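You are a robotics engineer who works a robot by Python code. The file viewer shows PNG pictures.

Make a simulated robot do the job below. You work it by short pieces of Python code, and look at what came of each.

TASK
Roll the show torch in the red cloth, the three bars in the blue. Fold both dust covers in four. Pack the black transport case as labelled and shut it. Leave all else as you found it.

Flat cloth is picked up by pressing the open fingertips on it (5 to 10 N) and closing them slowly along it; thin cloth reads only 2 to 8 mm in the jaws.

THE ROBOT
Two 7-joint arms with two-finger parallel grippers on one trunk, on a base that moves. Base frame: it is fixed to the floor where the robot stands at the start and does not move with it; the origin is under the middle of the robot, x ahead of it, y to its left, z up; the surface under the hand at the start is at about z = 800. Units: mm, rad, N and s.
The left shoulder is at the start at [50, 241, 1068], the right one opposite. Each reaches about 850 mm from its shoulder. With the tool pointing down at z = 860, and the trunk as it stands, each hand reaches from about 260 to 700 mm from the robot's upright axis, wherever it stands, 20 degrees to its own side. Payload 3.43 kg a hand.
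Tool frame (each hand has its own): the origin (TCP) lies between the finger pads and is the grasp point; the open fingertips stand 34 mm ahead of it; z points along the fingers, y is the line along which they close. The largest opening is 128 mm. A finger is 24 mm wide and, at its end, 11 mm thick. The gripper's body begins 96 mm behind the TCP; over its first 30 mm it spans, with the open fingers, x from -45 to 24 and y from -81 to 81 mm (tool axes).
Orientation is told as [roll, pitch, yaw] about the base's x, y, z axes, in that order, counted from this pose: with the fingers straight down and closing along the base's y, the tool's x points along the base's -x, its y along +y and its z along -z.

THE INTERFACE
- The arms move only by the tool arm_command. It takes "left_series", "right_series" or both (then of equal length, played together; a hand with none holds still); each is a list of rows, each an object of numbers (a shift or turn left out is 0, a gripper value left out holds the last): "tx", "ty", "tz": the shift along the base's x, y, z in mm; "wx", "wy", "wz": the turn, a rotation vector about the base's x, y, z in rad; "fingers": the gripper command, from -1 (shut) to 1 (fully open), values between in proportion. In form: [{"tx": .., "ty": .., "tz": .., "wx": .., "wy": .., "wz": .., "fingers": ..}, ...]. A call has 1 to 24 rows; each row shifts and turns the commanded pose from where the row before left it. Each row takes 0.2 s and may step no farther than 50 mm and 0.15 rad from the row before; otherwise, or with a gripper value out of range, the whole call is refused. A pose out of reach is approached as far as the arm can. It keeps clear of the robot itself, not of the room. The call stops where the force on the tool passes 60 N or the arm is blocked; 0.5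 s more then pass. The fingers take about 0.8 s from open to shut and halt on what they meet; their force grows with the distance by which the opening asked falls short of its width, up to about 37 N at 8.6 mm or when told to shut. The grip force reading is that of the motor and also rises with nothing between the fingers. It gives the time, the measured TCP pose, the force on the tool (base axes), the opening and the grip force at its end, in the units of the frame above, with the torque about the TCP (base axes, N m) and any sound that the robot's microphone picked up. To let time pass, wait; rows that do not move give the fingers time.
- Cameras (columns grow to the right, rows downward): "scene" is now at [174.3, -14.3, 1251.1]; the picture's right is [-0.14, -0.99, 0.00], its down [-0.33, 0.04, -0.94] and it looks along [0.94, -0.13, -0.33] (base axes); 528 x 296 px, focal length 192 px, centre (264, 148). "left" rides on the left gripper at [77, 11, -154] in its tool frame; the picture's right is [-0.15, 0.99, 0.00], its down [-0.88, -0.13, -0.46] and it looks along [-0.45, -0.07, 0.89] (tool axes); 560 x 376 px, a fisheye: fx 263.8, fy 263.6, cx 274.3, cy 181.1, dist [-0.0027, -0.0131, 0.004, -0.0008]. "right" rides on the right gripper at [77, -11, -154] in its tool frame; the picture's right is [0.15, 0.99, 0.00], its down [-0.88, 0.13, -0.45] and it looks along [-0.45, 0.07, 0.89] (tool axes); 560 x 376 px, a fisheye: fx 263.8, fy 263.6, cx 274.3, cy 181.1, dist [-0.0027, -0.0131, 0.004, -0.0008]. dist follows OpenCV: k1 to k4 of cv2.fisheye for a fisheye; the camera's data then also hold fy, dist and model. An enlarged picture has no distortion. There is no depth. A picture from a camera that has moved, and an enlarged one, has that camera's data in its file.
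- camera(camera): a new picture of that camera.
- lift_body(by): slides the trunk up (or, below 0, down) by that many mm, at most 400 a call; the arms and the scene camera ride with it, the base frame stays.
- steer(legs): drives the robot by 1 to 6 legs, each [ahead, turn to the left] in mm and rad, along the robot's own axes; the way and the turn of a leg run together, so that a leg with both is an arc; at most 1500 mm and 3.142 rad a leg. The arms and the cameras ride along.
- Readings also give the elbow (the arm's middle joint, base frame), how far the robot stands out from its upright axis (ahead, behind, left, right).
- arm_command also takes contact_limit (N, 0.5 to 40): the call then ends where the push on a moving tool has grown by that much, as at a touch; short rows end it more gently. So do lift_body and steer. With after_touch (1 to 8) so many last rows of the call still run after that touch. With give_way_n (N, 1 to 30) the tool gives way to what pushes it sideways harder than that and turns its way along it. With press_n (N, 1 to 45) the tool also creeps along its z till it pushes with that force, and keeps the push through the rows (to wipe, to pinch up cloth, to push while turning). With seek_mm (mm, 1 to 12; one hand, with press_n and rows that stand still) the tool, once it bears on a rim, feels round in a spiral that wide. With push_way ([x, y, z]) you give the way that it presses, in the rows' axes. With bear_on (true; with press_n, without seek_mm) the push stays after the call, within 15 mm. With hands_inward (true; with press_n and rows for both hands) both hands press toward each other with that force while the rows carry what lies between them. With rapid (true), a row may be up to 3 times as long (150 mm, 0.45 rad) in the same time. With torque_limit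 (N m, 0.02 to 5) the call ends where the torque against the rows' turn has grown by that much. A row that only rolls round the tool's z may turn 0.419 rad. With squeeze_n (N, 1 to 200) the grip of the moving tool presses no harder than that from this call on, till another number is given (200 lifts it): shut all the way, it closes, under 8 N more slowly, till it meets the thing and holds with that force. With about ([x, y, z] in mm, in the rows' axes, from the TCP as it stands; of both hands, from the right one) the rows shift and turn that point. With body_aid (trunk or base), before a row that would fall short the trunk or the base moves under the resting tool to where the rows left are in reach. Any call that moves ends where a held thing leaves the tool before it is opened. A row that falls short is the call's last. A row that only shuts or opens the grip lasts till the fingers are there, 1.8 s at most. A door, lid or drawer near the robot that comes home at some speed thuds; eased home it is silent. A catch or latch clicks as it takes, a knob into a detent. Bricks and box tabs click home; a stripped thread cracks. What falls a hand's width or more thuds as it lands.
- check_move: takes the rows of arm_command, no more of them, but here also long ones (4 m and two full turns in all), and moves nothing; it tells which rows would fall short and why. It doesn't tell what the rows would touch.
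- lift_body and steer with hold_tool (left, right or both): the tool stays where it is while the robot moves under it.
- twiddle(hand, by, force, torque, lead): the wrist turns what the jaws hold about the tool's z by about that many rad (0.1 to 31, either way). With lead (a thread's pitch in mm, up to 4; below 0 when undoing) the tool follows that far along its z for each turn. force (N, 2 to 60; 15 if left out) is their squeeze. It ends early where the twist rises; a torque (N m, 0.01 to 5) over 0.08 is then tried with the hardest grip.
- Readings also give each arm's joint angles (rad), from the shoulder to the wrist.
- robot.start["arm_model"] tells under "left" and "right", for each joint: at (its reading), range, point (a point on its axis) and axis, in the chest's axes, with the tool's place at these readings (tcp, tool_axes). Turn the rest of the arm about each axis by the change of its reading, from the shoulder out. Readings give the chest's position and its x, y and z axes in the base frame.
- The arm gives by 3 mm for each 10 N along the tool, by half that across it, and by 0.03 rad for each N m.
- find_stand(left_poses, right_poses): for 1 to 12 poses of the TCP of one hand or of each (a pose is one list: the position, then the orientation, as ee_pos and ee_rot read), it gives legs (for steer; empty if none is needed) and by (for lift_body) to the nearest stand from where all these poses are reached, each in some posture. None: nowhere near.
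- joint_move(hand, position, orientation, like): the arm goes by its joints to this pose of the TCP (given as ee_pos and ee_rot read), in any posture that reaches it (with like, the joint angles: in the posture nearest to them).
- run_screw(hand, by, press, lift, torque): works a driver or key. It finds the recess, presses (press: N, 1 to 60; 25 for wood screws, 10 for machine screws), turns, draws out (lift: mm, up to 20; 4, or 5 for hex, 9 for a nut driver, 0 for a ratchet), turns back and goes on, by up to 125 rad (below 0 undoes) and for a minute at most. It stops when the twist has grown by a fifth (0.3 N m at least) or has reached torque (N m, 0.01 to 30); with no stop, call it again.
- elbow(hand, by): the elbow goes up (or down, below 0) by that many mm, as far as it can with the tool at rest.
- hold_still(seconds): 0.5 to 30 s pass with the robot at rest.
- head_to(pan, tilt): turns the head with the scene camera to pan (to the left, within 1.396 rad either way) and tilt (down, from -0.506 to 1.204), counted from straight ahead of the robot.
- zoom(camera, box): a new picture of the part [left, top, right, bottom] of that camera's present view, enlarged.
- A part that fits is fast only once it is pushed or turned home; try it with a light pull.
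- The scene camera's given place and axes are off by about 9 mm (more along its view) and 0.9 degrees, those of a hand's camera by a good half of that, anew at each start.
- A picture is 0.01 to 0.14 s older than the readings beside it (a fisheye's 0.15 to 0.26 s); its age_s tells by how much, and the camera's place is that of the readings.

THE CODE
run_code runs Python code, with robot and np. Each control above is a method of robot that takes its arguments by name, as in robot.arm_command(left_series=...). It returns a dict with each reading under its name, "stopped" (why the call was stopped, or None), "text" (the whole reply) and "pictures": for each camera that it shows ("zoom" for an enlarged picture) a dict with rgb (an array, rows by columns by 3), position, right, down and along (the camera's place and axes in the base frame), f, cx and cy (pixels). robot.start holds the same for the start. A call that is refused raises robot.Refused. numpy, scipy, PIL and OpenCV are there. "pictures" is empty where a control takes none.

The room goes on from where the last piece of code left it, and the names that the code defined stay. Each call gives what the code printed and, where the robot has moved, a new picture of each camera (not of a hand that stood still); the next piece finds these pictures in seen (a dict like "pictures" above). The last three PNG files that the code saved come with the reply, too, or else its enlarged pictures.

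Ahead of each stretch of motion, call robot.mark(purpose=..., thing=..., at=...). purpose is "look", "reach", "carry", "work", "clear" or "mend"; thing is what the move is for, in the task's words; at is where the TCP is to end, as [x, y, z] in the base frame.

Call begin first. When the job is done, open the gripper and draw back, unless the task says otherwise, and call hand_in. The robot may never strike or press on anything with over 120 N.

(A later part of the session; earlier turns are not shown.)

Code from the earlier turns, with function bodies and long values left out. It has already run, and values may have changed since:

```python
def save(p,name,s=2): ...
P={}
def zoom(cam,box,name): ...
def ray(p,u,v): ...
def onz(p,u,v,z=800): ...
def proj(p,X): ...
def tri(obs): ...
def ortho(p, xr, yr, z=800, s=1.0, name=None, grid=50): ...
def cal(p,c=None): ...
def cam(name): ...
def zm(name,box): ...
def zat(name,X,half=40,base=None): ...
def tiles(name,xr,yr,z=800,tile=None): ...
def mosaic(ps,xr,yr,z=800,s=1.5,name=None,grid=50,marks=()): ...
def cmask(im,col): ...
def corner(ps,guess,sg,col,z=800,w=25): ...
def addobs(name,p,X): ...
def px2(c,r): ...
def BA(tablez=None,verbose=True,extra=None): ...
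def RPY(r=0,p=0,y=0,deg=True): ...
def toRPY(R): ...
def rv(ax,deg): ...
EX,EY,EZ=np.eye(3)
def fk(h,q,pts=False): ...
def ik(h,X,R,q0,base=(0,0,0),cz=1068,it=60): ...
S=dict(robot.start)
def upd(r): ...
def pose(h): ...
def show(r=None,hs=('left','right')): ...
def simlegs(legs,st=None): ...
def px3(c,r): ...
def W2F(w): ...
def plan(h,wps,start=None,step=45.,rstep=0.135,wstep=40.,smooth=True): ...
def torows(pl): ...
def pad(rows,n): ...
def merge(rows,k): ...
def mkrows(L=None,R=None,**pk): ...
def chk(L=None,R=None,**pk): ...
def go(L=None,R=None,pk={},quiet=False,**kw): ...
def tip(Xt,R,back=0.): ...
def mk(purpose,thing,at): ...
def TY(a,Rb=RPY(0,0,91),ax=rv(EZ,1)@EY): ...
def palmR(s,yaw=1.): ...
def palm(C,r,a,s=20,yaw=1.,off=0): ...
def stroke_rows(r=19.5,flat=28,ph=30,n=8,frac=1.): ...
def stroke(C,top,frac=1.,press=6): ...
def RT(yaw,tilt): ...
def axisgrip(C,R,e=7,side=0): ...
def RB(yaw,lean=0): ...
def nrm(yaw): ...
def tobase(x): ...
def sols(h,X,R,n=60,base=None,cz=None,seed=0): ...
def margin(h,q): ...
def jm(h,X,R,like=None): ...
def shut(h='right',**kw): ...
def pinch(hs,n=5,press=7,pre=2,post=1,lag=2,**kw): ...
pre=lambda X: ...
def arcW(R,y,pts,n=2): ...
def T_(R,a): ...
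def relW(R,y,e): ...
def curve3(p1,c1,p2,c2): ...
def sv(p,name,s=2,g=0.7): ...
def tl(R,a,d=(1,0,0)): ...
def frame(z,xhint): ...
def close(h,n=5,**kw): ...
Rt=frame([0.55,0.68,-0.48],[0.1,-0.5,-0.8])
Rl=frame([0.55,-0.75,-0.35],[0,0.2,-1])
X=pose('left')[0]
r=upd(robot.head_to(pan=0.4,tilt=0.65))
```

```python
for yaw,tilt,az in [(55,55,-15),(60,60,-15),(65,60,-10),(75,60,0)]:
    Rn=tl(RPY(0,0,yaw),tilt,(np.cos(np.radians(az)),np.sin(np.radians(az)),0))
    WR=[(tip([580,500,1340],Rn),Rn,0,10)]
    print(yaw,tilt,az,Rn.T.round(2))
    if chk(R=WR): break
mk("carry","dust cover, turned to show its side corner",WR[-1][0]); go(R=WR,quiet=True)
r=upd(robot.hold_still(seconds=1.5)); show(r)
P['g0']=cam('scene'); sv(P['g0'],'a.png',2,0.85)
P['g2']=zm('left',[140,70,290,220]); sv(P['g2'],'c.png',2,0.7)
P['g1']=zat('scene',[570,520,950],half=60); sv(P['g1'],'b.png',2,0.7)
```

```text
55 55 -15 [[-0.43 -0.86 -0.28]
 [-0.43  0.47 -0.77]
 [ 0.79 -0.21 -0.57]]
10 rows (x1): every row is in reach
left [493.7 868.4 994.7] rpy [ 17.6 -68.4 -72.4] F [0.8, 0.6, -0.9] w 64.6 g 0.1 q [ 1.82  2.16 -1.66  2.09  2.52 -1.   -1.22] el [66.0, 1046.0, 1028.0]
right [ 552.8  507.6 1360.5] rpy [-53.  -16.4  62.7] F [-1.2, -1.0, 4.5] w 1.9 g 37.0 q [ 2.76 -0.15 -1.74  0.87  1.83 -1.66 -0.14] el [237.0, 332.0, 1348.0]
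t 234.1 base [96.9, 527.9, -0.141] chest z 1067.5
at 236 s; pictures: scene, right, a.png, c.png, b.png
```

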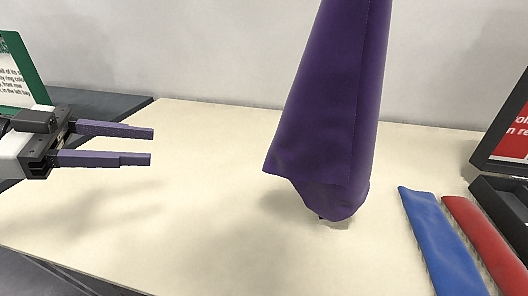

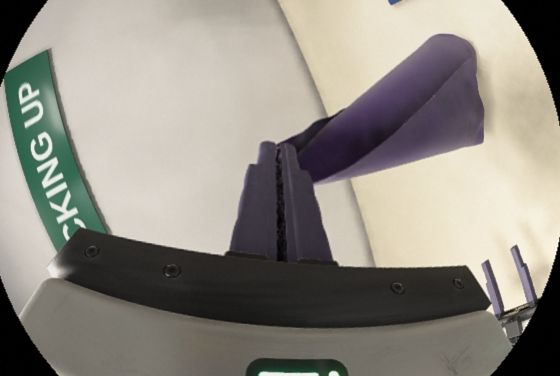

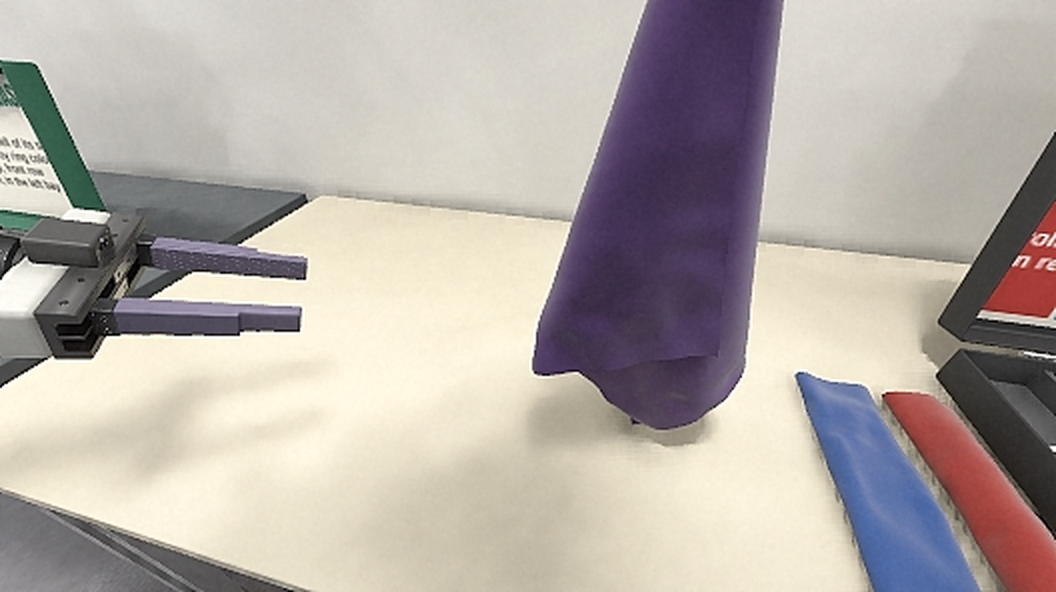

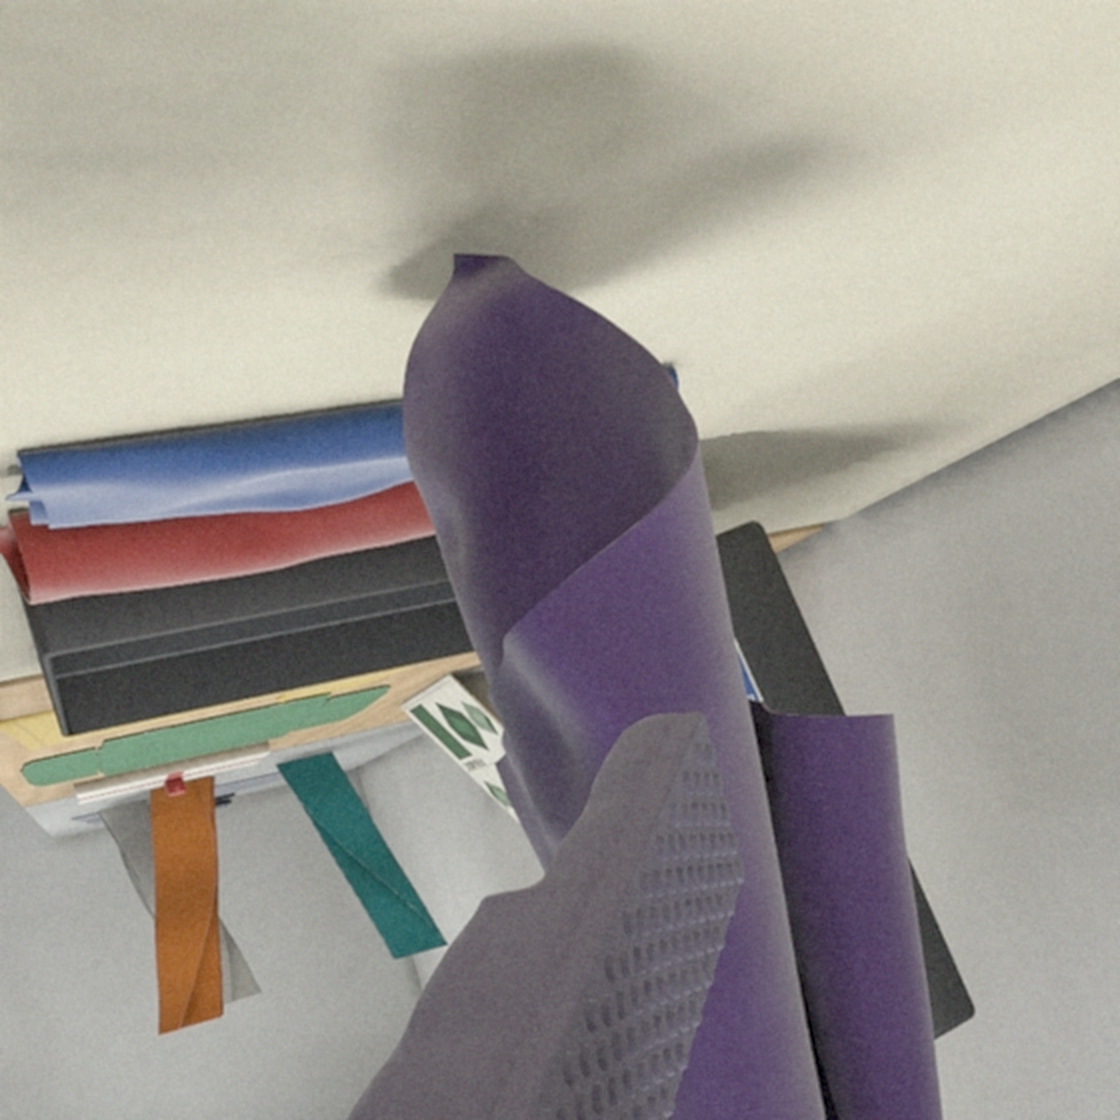

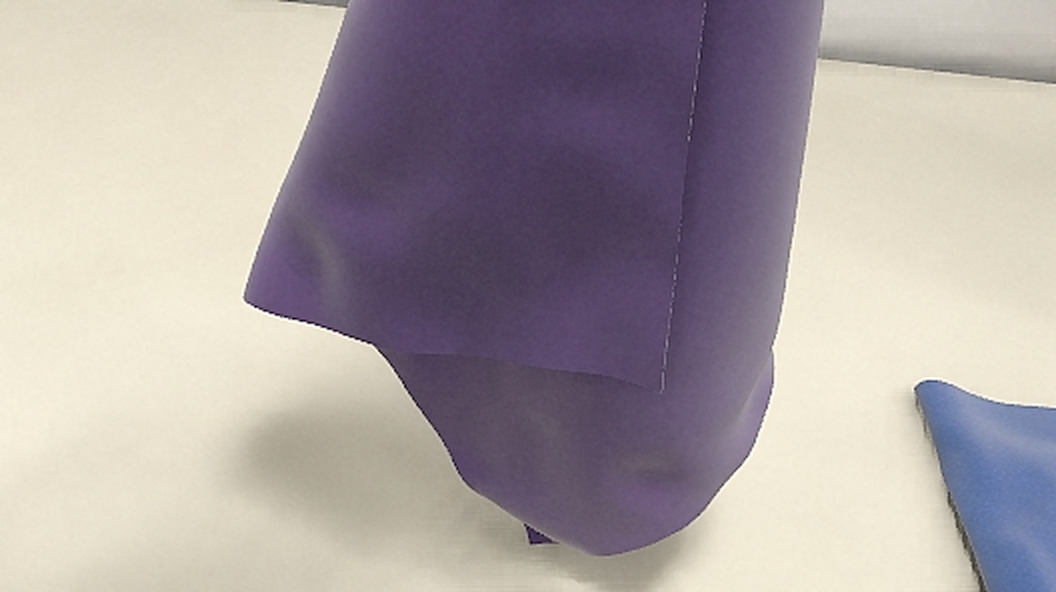

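```python
P['g3']=zm('right',[370,10,520,160]); sv(P['g3'],'a.png',2,0.7)
for tilt,pos in [(25,[540,520,1320]),(30,[550,520,1325]),(35,[560,520,1330])]:
    Rm=tl(RPY(0,0,5),tilt+8); Rn=tl(RPY(0,0,-55),tilt)
    WR=[(tip(np.array(pos)+[15,-10,5],Rm),Rm,0),(tip(pos,Rn),Rn,0)]
    print(tilt,pos); chk(R=WR)
```

```text
25 [540, 520, 1320]
16 rows (x1): right hand would fall short: row 7, 8, 9, 10, 11, 12, 13, 14, 15, 16 (row 7: the arm would meet the robot's body; short by 2.0 mm and 0.122 rad; the last pose is in reach with the trunk moved by 100.0 mm; with body_aid the robot looks for a place from which the rows are in reach)
30 [550, 520, 1325]
16 rows (x1): right hand would fall short: row 11, 12, 13, 14, 15, 16 (row 11: the arm would meet the robot's body; short by 1.0 mm and 0.07 rad; the last pose is in reach with the trunk moved by 100.0 mm; with body_aid the robot looks for a place from which the rows are in reach)
35 [560, 520, 1330]
16 rows (x1): right hand would fall short: row 14, 15, 16 (row 14: the arm would meet the robot's body; short by 1.0 mm and 0.087 rad; the last pose is in reach with the trunk moved by 100.0 mm; with body_aid the robot looks for a place from which the rows are in reach)
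at 237 s; pictures: scene, a.png
```

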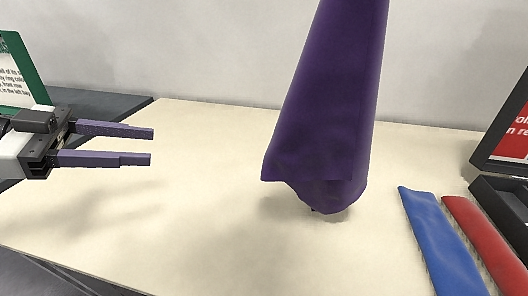

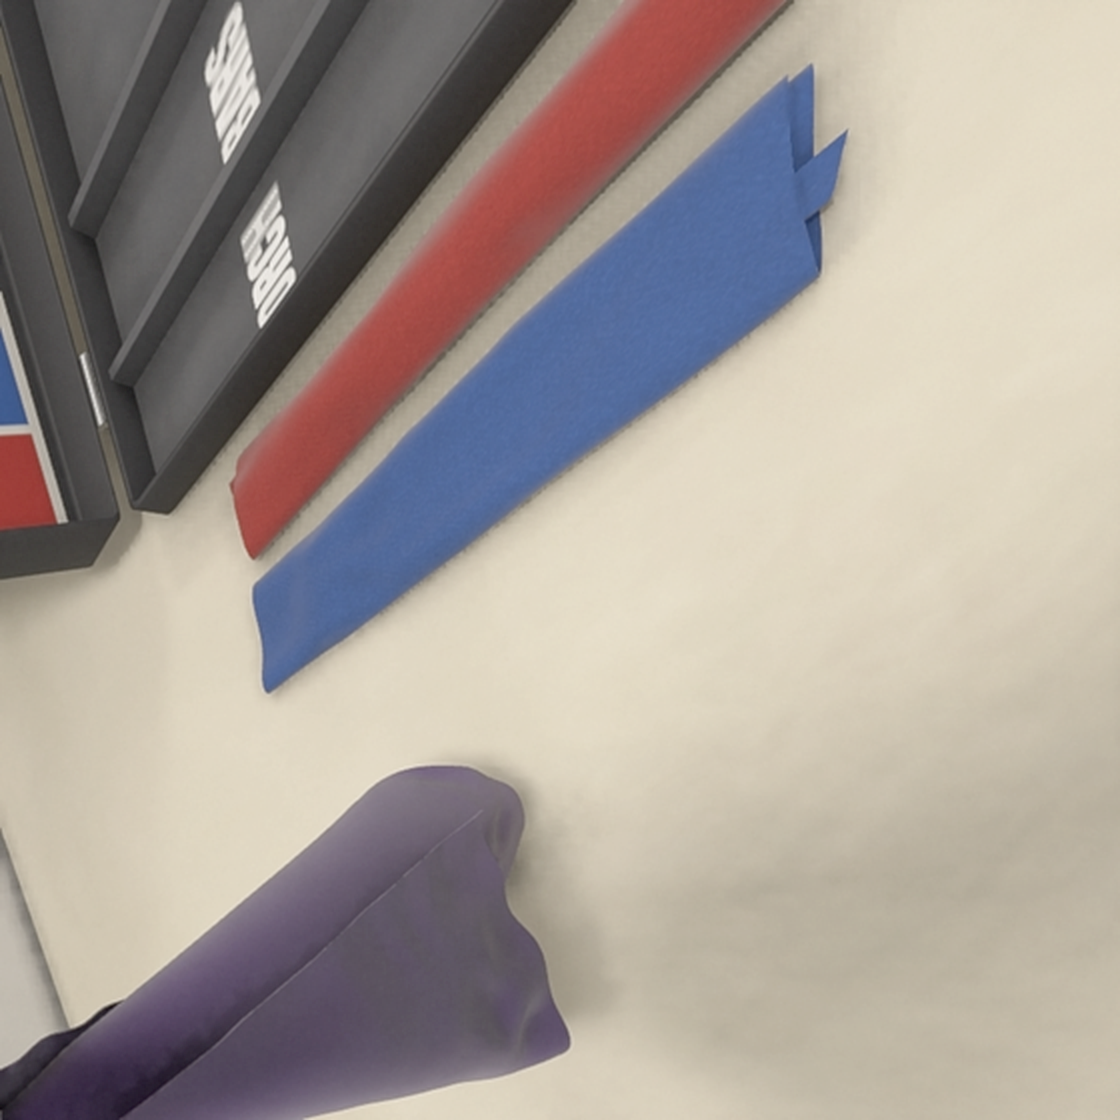

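```python
Rn=rv(EZ,-25)@Rt
WR=[(tip([595,600,1340],Rn),Rn,0,10)]
if chk(R=WR):
    mk("mend","dust cover, turned to free its side corner",WR[-1][0]); go(R=WR,quiet=True)
    r=upd(robot.hold_still(seconds=2.0)); show(r)
P['g0']=cam('scene'); sv(P['g0'],'a.png',2,0.85)
P['g2']=zm('left',[130,60,310,240]); sv(P['g2'],'c.png',2,0.7)
P['g1']=zat('scene',[560,590,950],half=50); sv(P['g1'],'b.png',2,0.7)
P['g3']=cam('right')
```

```text
10 rows (x1): every row is in reach
left [493.7 868.4 994.7] rpy [ 17.6 -68.4 -72.4] F [0.1, -0.3, -0.5] w 64.6 g 0.2 q [ 1.82  2.16 -1.66  2.09  2.52 -1.   -1.22] el [66.0, 1046.0, 1028.0]
right [ 568.1  586.4 1356.3] rpy [-37.9 -52.8  70.3] F [-0.4, -1.4, 4.7] w 1.9 g 37.2 q [ 2.6   0.09 -1.56  1.19  1.85 -1.15  0.3 ] el [270.0, 251.0, 1335.0]
t 241.7 base [97.0, 527.9, -0.141] chest z 1068.0
at 244 s; pictures: scene, right, a.png, c.png, b.png
```

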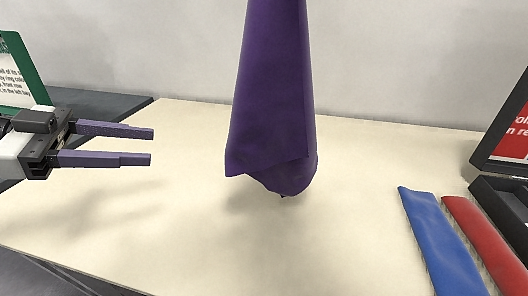

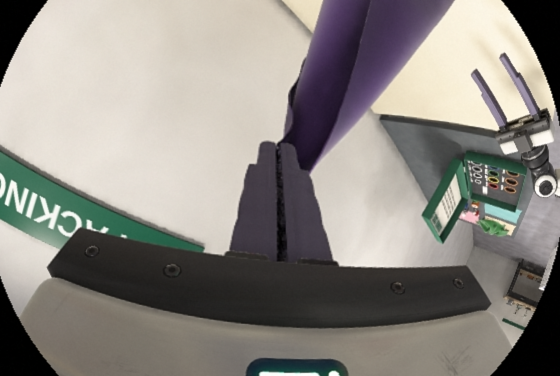

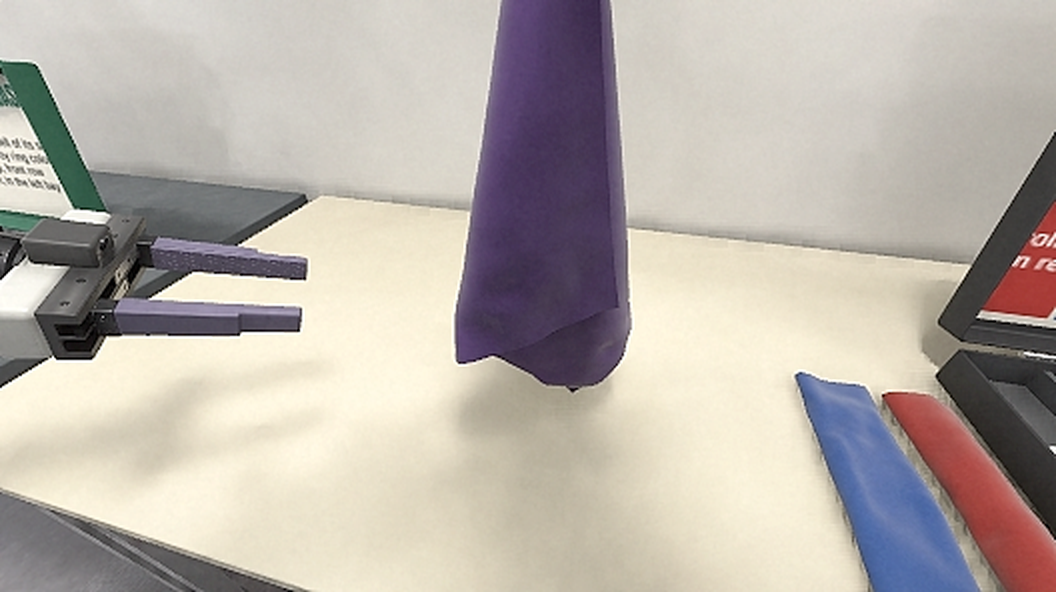

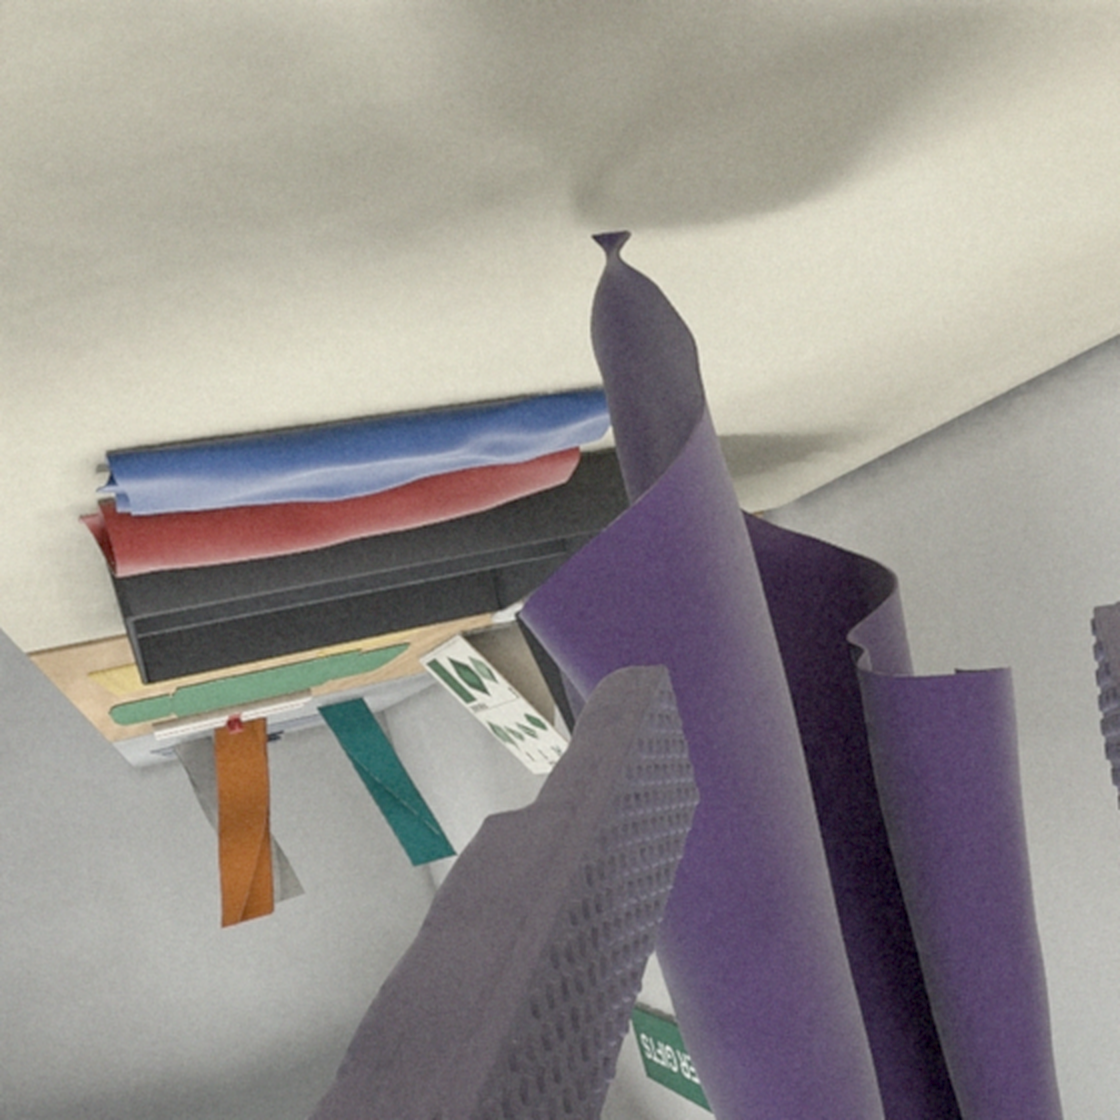

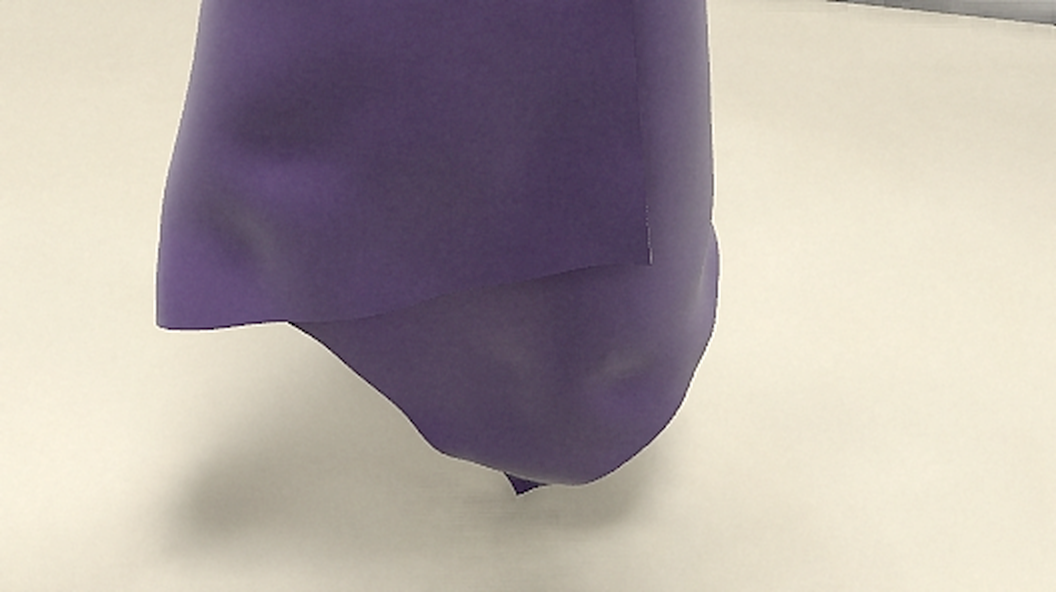

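```python
mk("carry","dust cover, spun to show its free corner",[550,560,1360])
r=upd(robot.lift_body(by=140,hold_tool='both')); show(r)
for tilt,pos in [(20,[560,560,1335]),(25,[560,560,1335]),(30,[570,560,1335])]:
    Ra=tl(RPY(0,0,60),45); Rm=tl(RPY(0,0,5),tilt+8); Rn=tl(RPY(0,0,-60),tilt)
    WR=[(tip([585,585,1340],Ra),Ra,0),(tip(np.array(pos)+[10,10,2],Rm),Rm,0),(tip(pos,Rn),Rn,0)]
    print(tilt,pos)
    if chk(R=WR): break
```

```text
left [494.2 868.2 994.7] rpy [ 17.7 -68.4 -72.6] F [-0.4, 0.2, -0.5] w 64.6 g 0.0 q [ 1.92  2.17 -2.17  1.99  2.52 -0.87 -1.64] el [69.0, 1042.0, 1140.0]
right [ 568.6  586.3 1354.8] rpy [-37.8 -52.8  70.2] F [1.4, -1.6, 5.1] w 1.9 g 37.0 q [ 2.57  0.21 -1.75  1.7   1.6  -0.89  0.73] el [276.0, 214.0, 1462.0]
t 246.3 base [96.9, 527.9, -0.141] chest z 1205.5
20 [560, 560, 1335]
22 rows (x1): right hand would fall short: row 21, 22 (row 21: the arm would meet the robot's body; short by 1.0 mm and 0.087 rad; no clear posture reaches the last pose from here; it does with the base 100.0 mm ahead and 0.0 to the left; it does with the tool turned by [0.244, -0.07, 0.087] rad about the base axes; with body_aid the robot looks for a place from which the rows are in reach)
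25 [560, 560, 1335]
22 rows (x1): every row is in reach
at 247 s; pictures: scene
```

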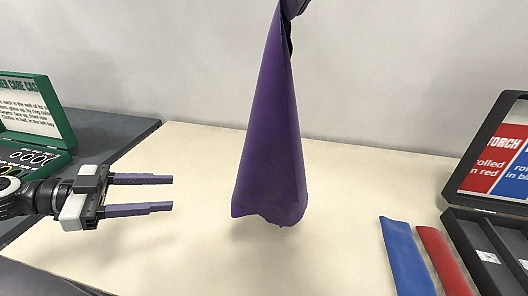

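```python
mk("carry","dust cover, spun to show its free corner",WR[-1][0]); go(R=WR,quiet=True)
r=upd(robot.hold_still(seconds=2.0)); show(r)
P['g0']=cam('scene'); sv(P['g0'],'a.png',2,0.85)
P['g2']=zm('left',[130,60,310,240]); sv(P['g2'],'c.png',2,0.7)
P['g1']=zat('scene',[550,570,950],half=42); sv(P['g1'],'b.png',2,0.7)
P['g3']=cam('right')
```

```text
left [494.  868.3 994.9] rpy [ 17.6 -68.4 -72.4] F [0.1, 0.9, -1.0] w 64.6 g 0.2 q [ 1.92  2.17 -2.18  1.99  2.52 -0.86 -1.64] el [69.0, 1042.0, 1142.0]
right [ 545.3  559.8 1366.9] rpy [ 21.8 -12.3 -62.2] F [0.5, -0.8, 1.9] w 1.9 g 37.3 q [ 2.62 -0.2  -1.88  0.85  2.33 -1.64  1.92] el [276.0, 340.0, 1466.0]
t 253.7 base [97.0, 527.9, -0.141] chest z 1208.2
at 256 s; pictures: scene, right, a.png, c.png, b.png
```

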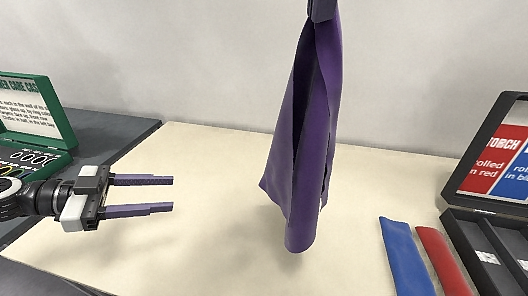

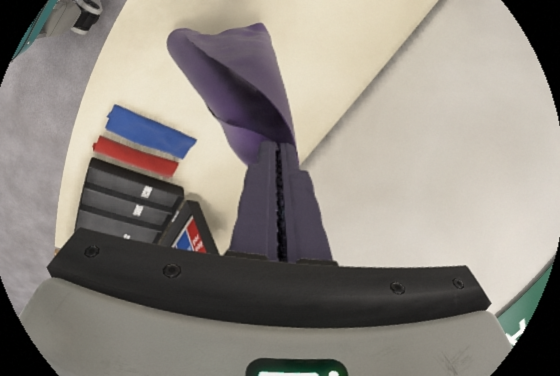

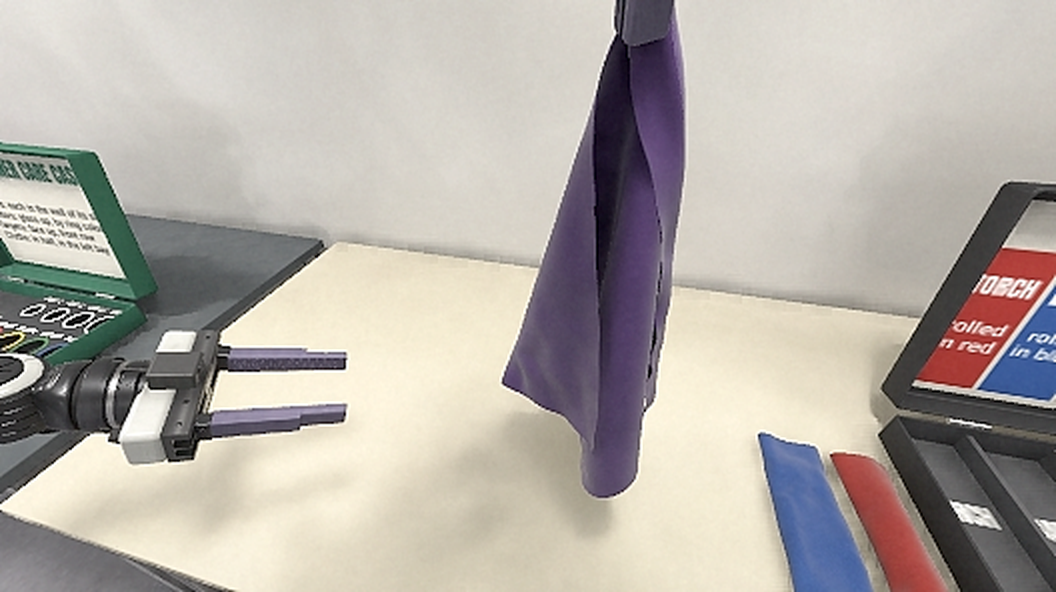

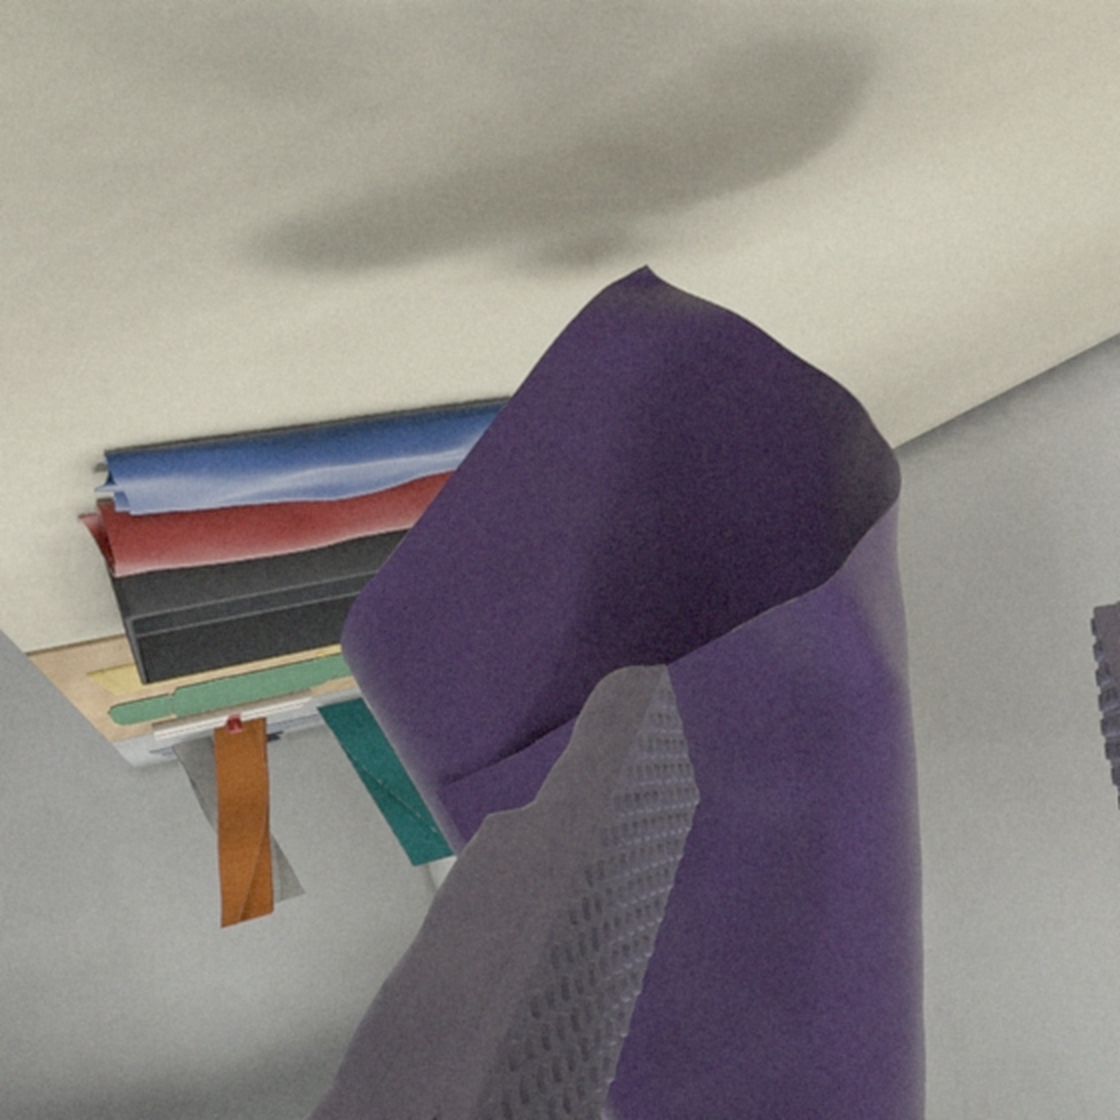

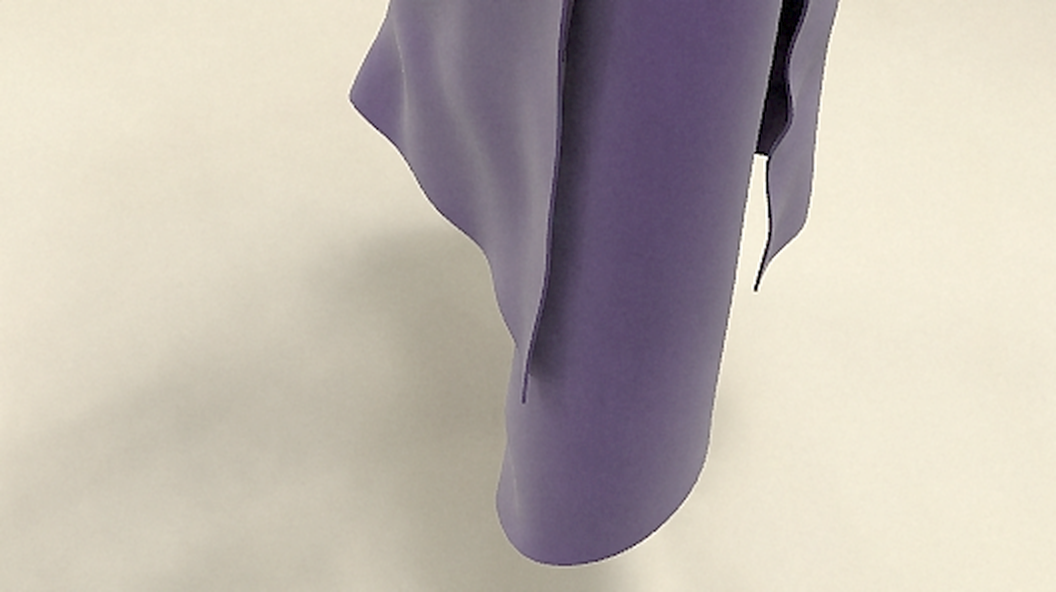

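```python
for tilt,pos,az in [(25,[570,560,1335],-10),(28,[580,550,1335],-10),(30,[580,540,1335],0)]:
    Rn=tl(RPY(0,0,-112),tilt,(np.cos(np.radians(az)),np.sin(np.radians(az)),0))
    WR=[(tip(pos,Rn),Rn,0,9)]
    print(tilt,pos)
    if chk(R=WR): 
        mk("carry","dust cover, spun to show its free corner",WR[-1][0]); go(R=WR,quiet=True)
        r=upd(robot.hold_still(seconds=2.0)); show(r); break
P['g0']=cam('scene'); sv(P['g0'],'a.png',2,0.85)
P['g2']=zm('left',[130,60,310,240]); sv(P['g2'],'c.png',2,0.7)
P['g1']=zat('scene',[550,570,950],half=42); sv(P['g1'],'b.png',2,0.7)
P['g3']=cam('right')
```

```text
25 [570, 560, 1335]
9 rows (x1): right hand would fall short: row 8, 9 (row 8: the arm would meet the robot's body; short by 1.0 mm and 0.087 rad; no clear posture reaches the last pose from here; it does with the base 100.0 mm ahead and 0.0 to the left; it does with the tool turned by [0.227, -0.087, 0.105] rad about the base axes; with body_aid the robot looks for a place from which the rows are in reach)
28 [580, 550, 1335]
9 rows (x1): every row is in reach
left [494.  868.3 995. ] rpy [ 17.6 -68.4 -72.5] F [-0.1, 1.4, -1.0] w 64.6 g 0.1 q [ 1.92  2.17 -2.18  1.99  2.52 -0.86 -1.64] el [69.0, 1042.0, 1142.0]
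right [ 564.1  552.6 1365.1] rpy [  27.7    6.  -110.7] F [-0.7, 0.2, 2.1] w 1.9 g 37.3 q [ 2.62 -0.25 -1.93  0.8   2.29 -1.64  2.79] el [277.0, 355.0, 1461.0]
t 261.5 base [96.9, 527.9, -0.141] chest z 1208.1
at 264 s; pictures: scene, right, a.png, c.png, b.png
```

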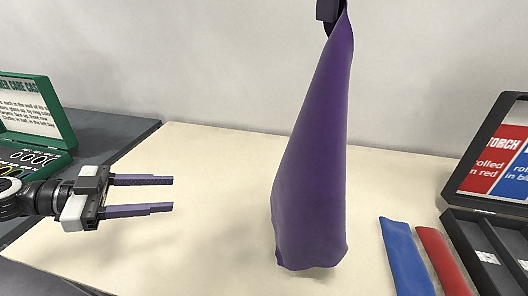

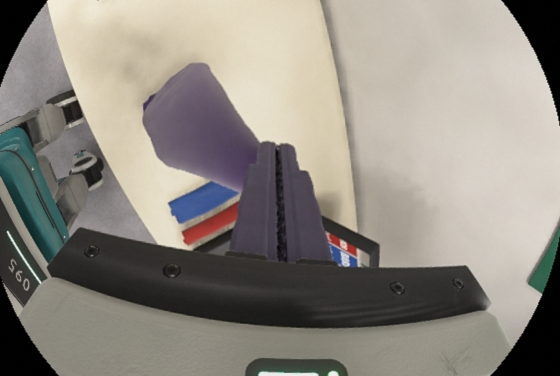

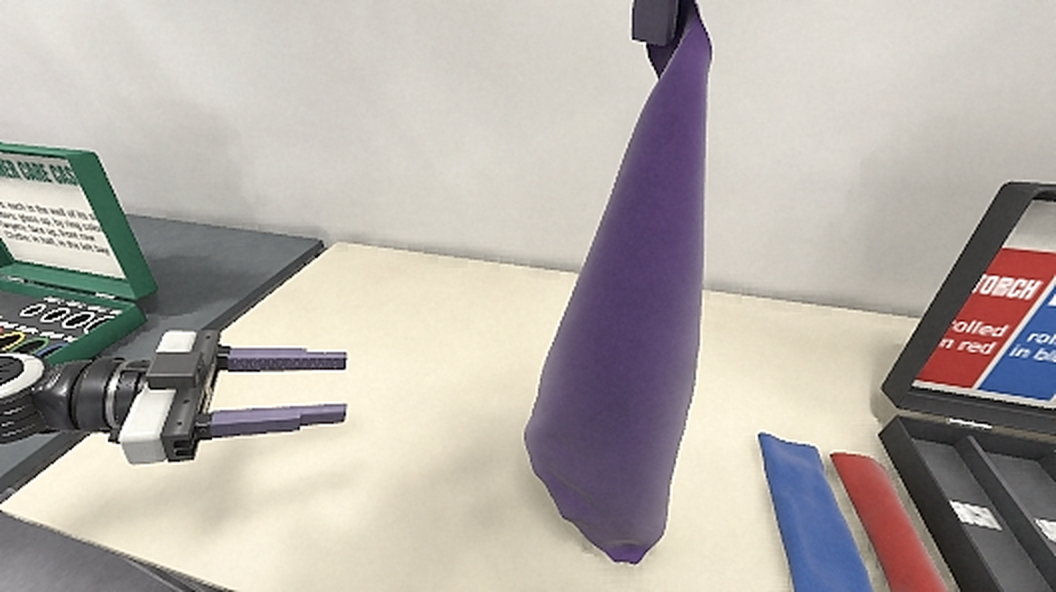

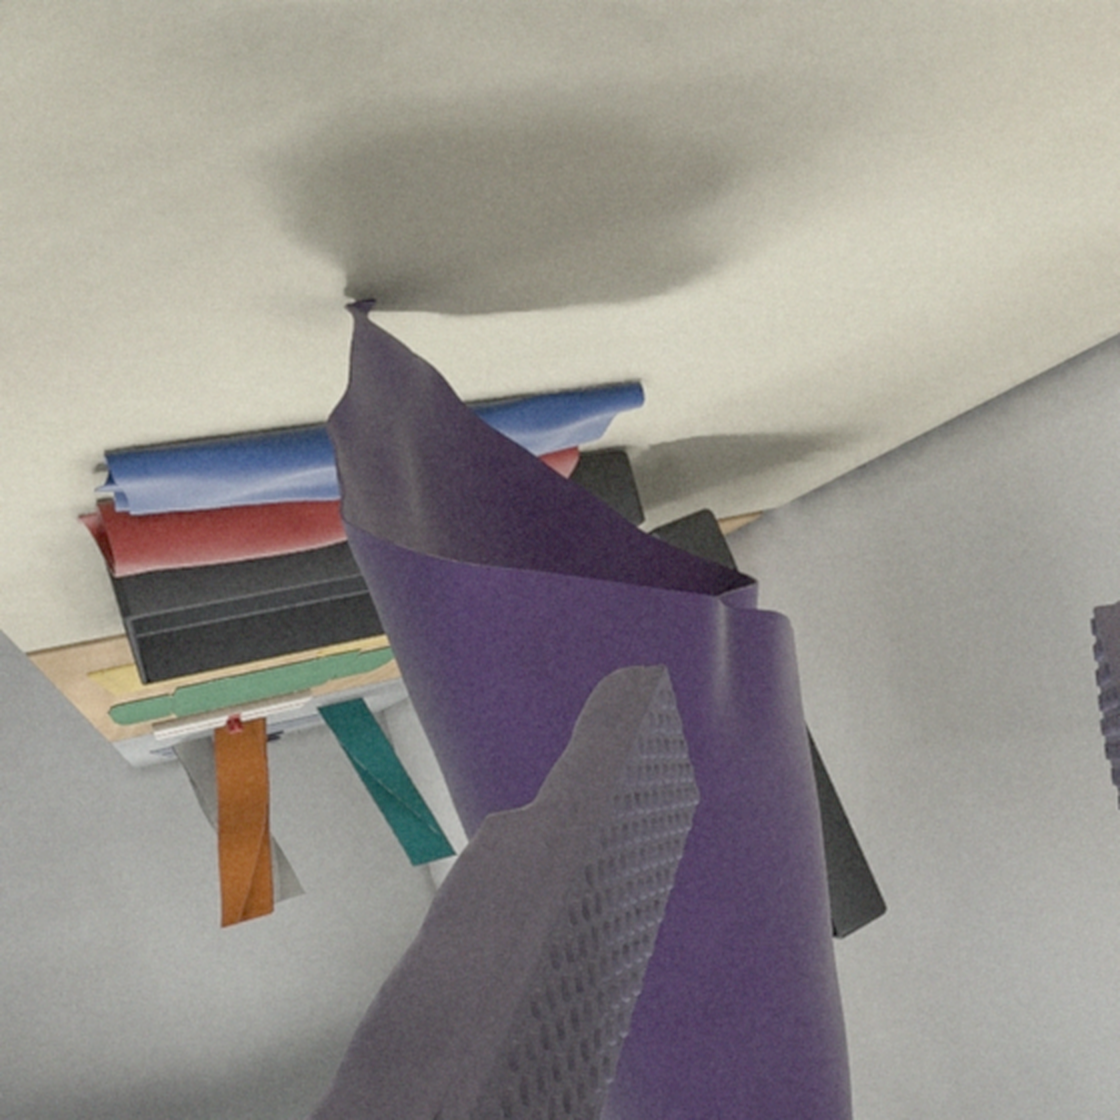

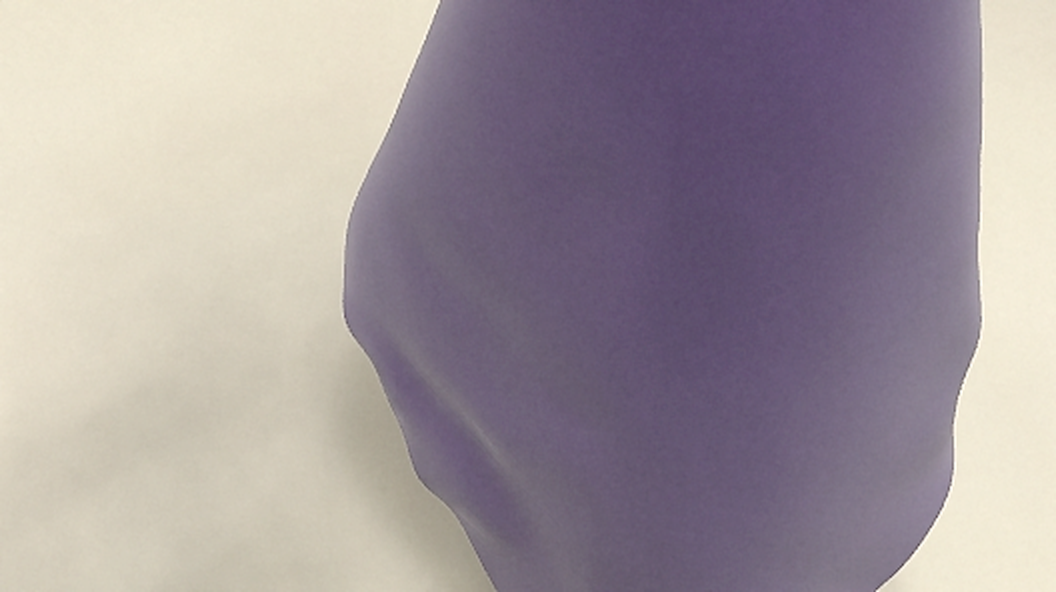

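```python
Rcur=Rn.copy()
Rm=rv(EZ,55)@Rcur; Rn=rv(EZ,110)@Rcur
WR=[(tip([560,560,1338],Rm),Rm,0,8),(tip([530,570,1340],Rn),Rn,0,8)]
if chk(R=WR): 
    mk("carry","dust cover, spun to show its free corner",WR[-1][0]); go(R=WR,quiet=True)
    r=upd(robot.hold_still(seconds=2.0)); show(r)
P['g0']=cam('scene'); sv(P['g0'],'a.png',2,0.85)
P['g2']=zm('left',[110,60,290,240]); sv(P['g2'],'c.png',2,0.7)
P['g1']=zat('scene',[530,570,950],half=42); sv(P['g1'],'b.png',2,0.7)
P['g3']=cam('right')
```

```text
16 rows (x1): every row is in reach
left [494.  868.3 995. ] rpy [ 17.6 -68.4 -72.5] F [-0.3, 0.0, -0.8] w 64.6 g 0.1 q [ 1.92  2.17 -2.18  1.99  2.52 -0.86 -1.64] el [69.0, 1042.0, 1142.0]
right [ 533.8  554.  1370.6] rpy [27.4  5.5 -0.9] F [0.0, -0.5, 1.2] w 1.9 g 36.6 q [ 2.27 -0.11 -1.45  0.56  2.4  -1.87  0.92] el [351.0, 302.0, 1407.0]
t 273.6 base [97.0, 527.9, -0.141] chest z 1208.0
at 276 s; pictures: scene, right, a.png, c.png, b.png
```

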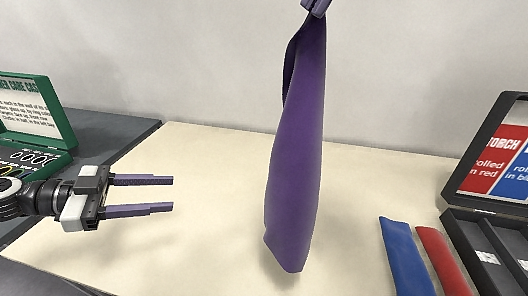

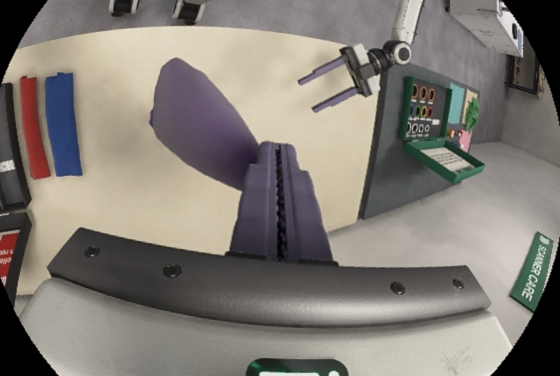

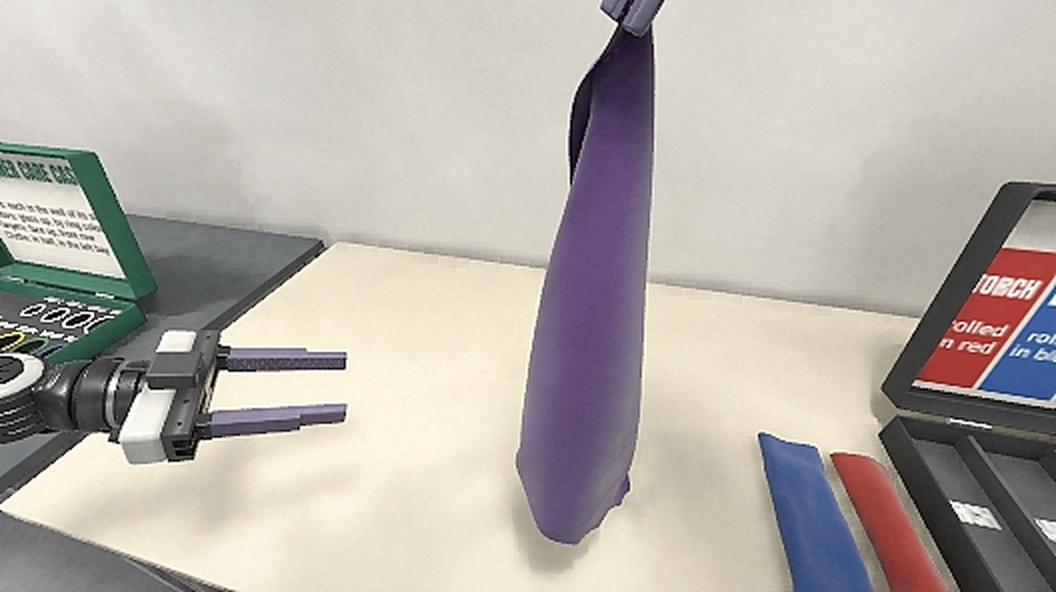

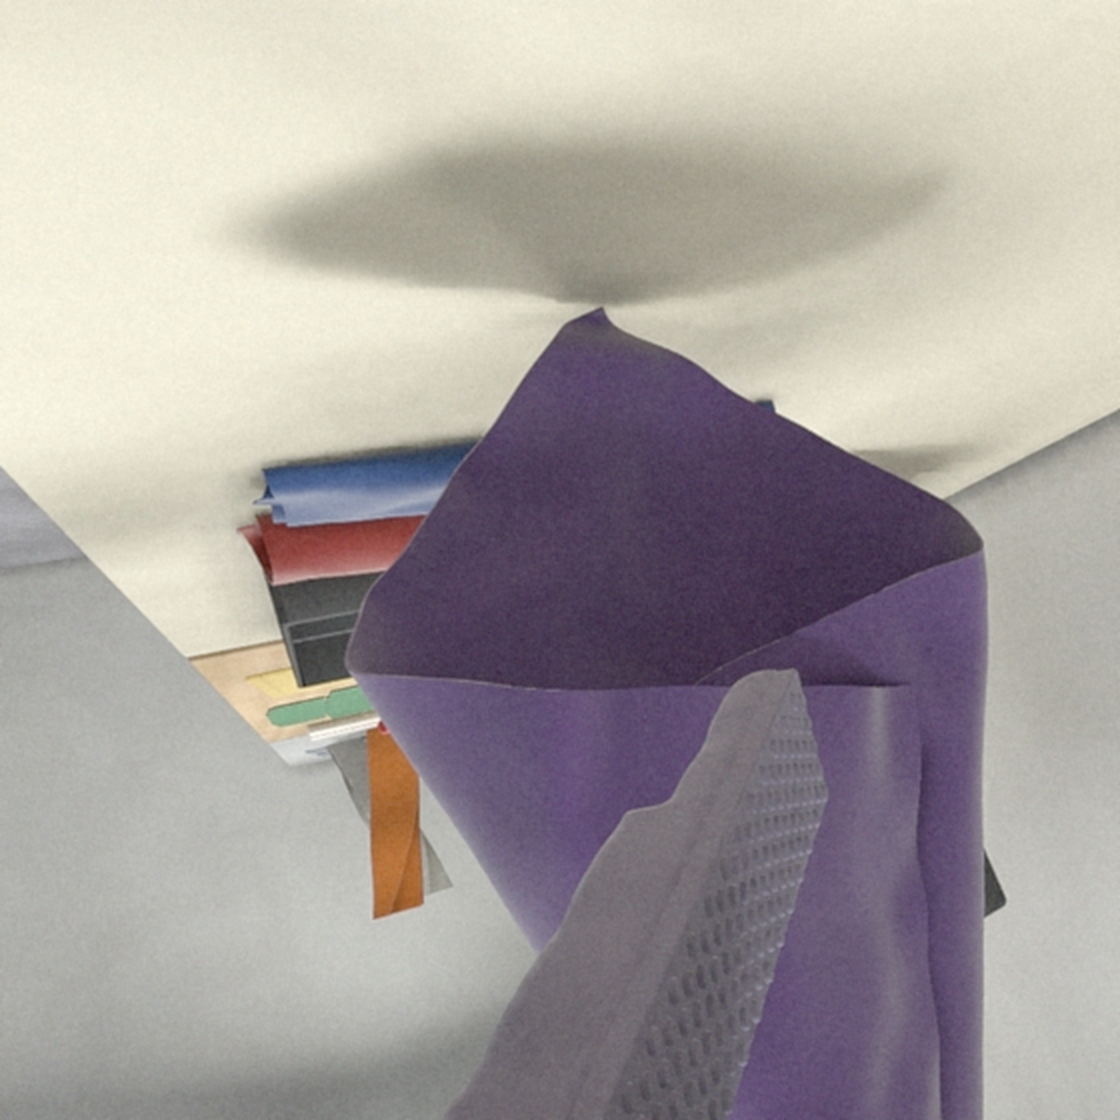

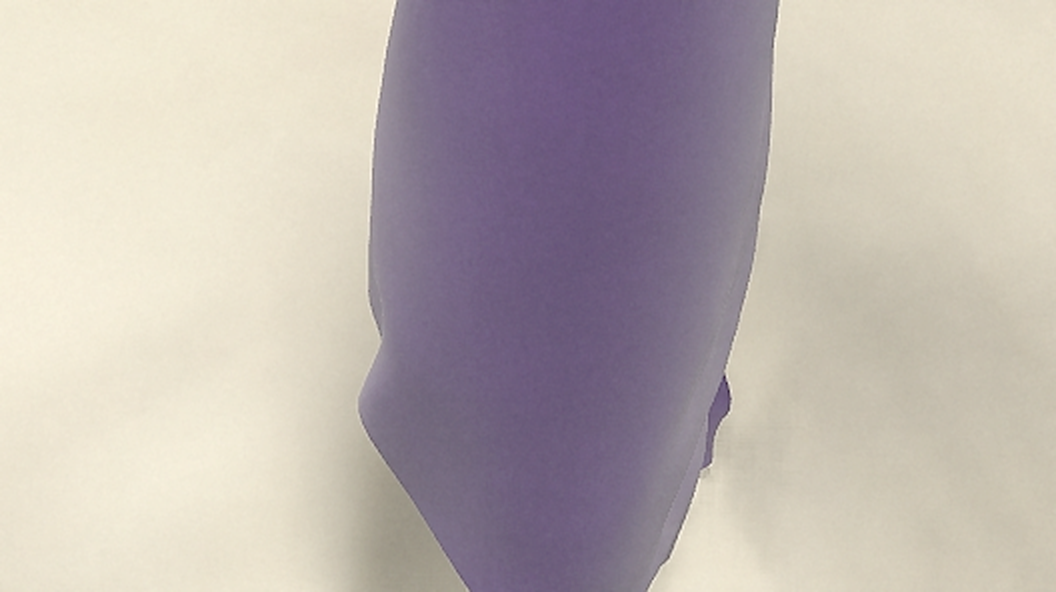

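```python
show()
a=cam('scene'); b=cam('left'); c=cam('right')
sv(a,'s.png',2); sv(b,'l.png',2); sv(c,'r.png',2)
print(a['position'],b['position'],c['position'])
```

```text
left [494.  868.3 995. ] rpy [ 17.6 -68.4 -72.5] F [-0.3, 0.0, -0.8] w 64.6 g 0.1 q [ 1.92  2.17 -2.18  1.99  2.52 -0.86 -1.64] el [69.0, 1042.0, 1142.0]
right [ 533.8  554.  1370.6] rpy [27.4  5.5 -0.9] F [0.0, -0.5, 1.2] w 1.9 g 36.6 q [ 2.27 -0.11 -1.45  0.56  2.4  -1.87  0.92] el [351.0, 302.0, 1407.0]
t 273.6 base [97.0, 527.9, -0.141] chest z 1208.0
[ 259.2  542.3 1359.4] [ 409.8 1017.1  978.6] [ 467.8  473.4 1508.6]
at 276 s; pictures: s.png, l.png, r.png
```

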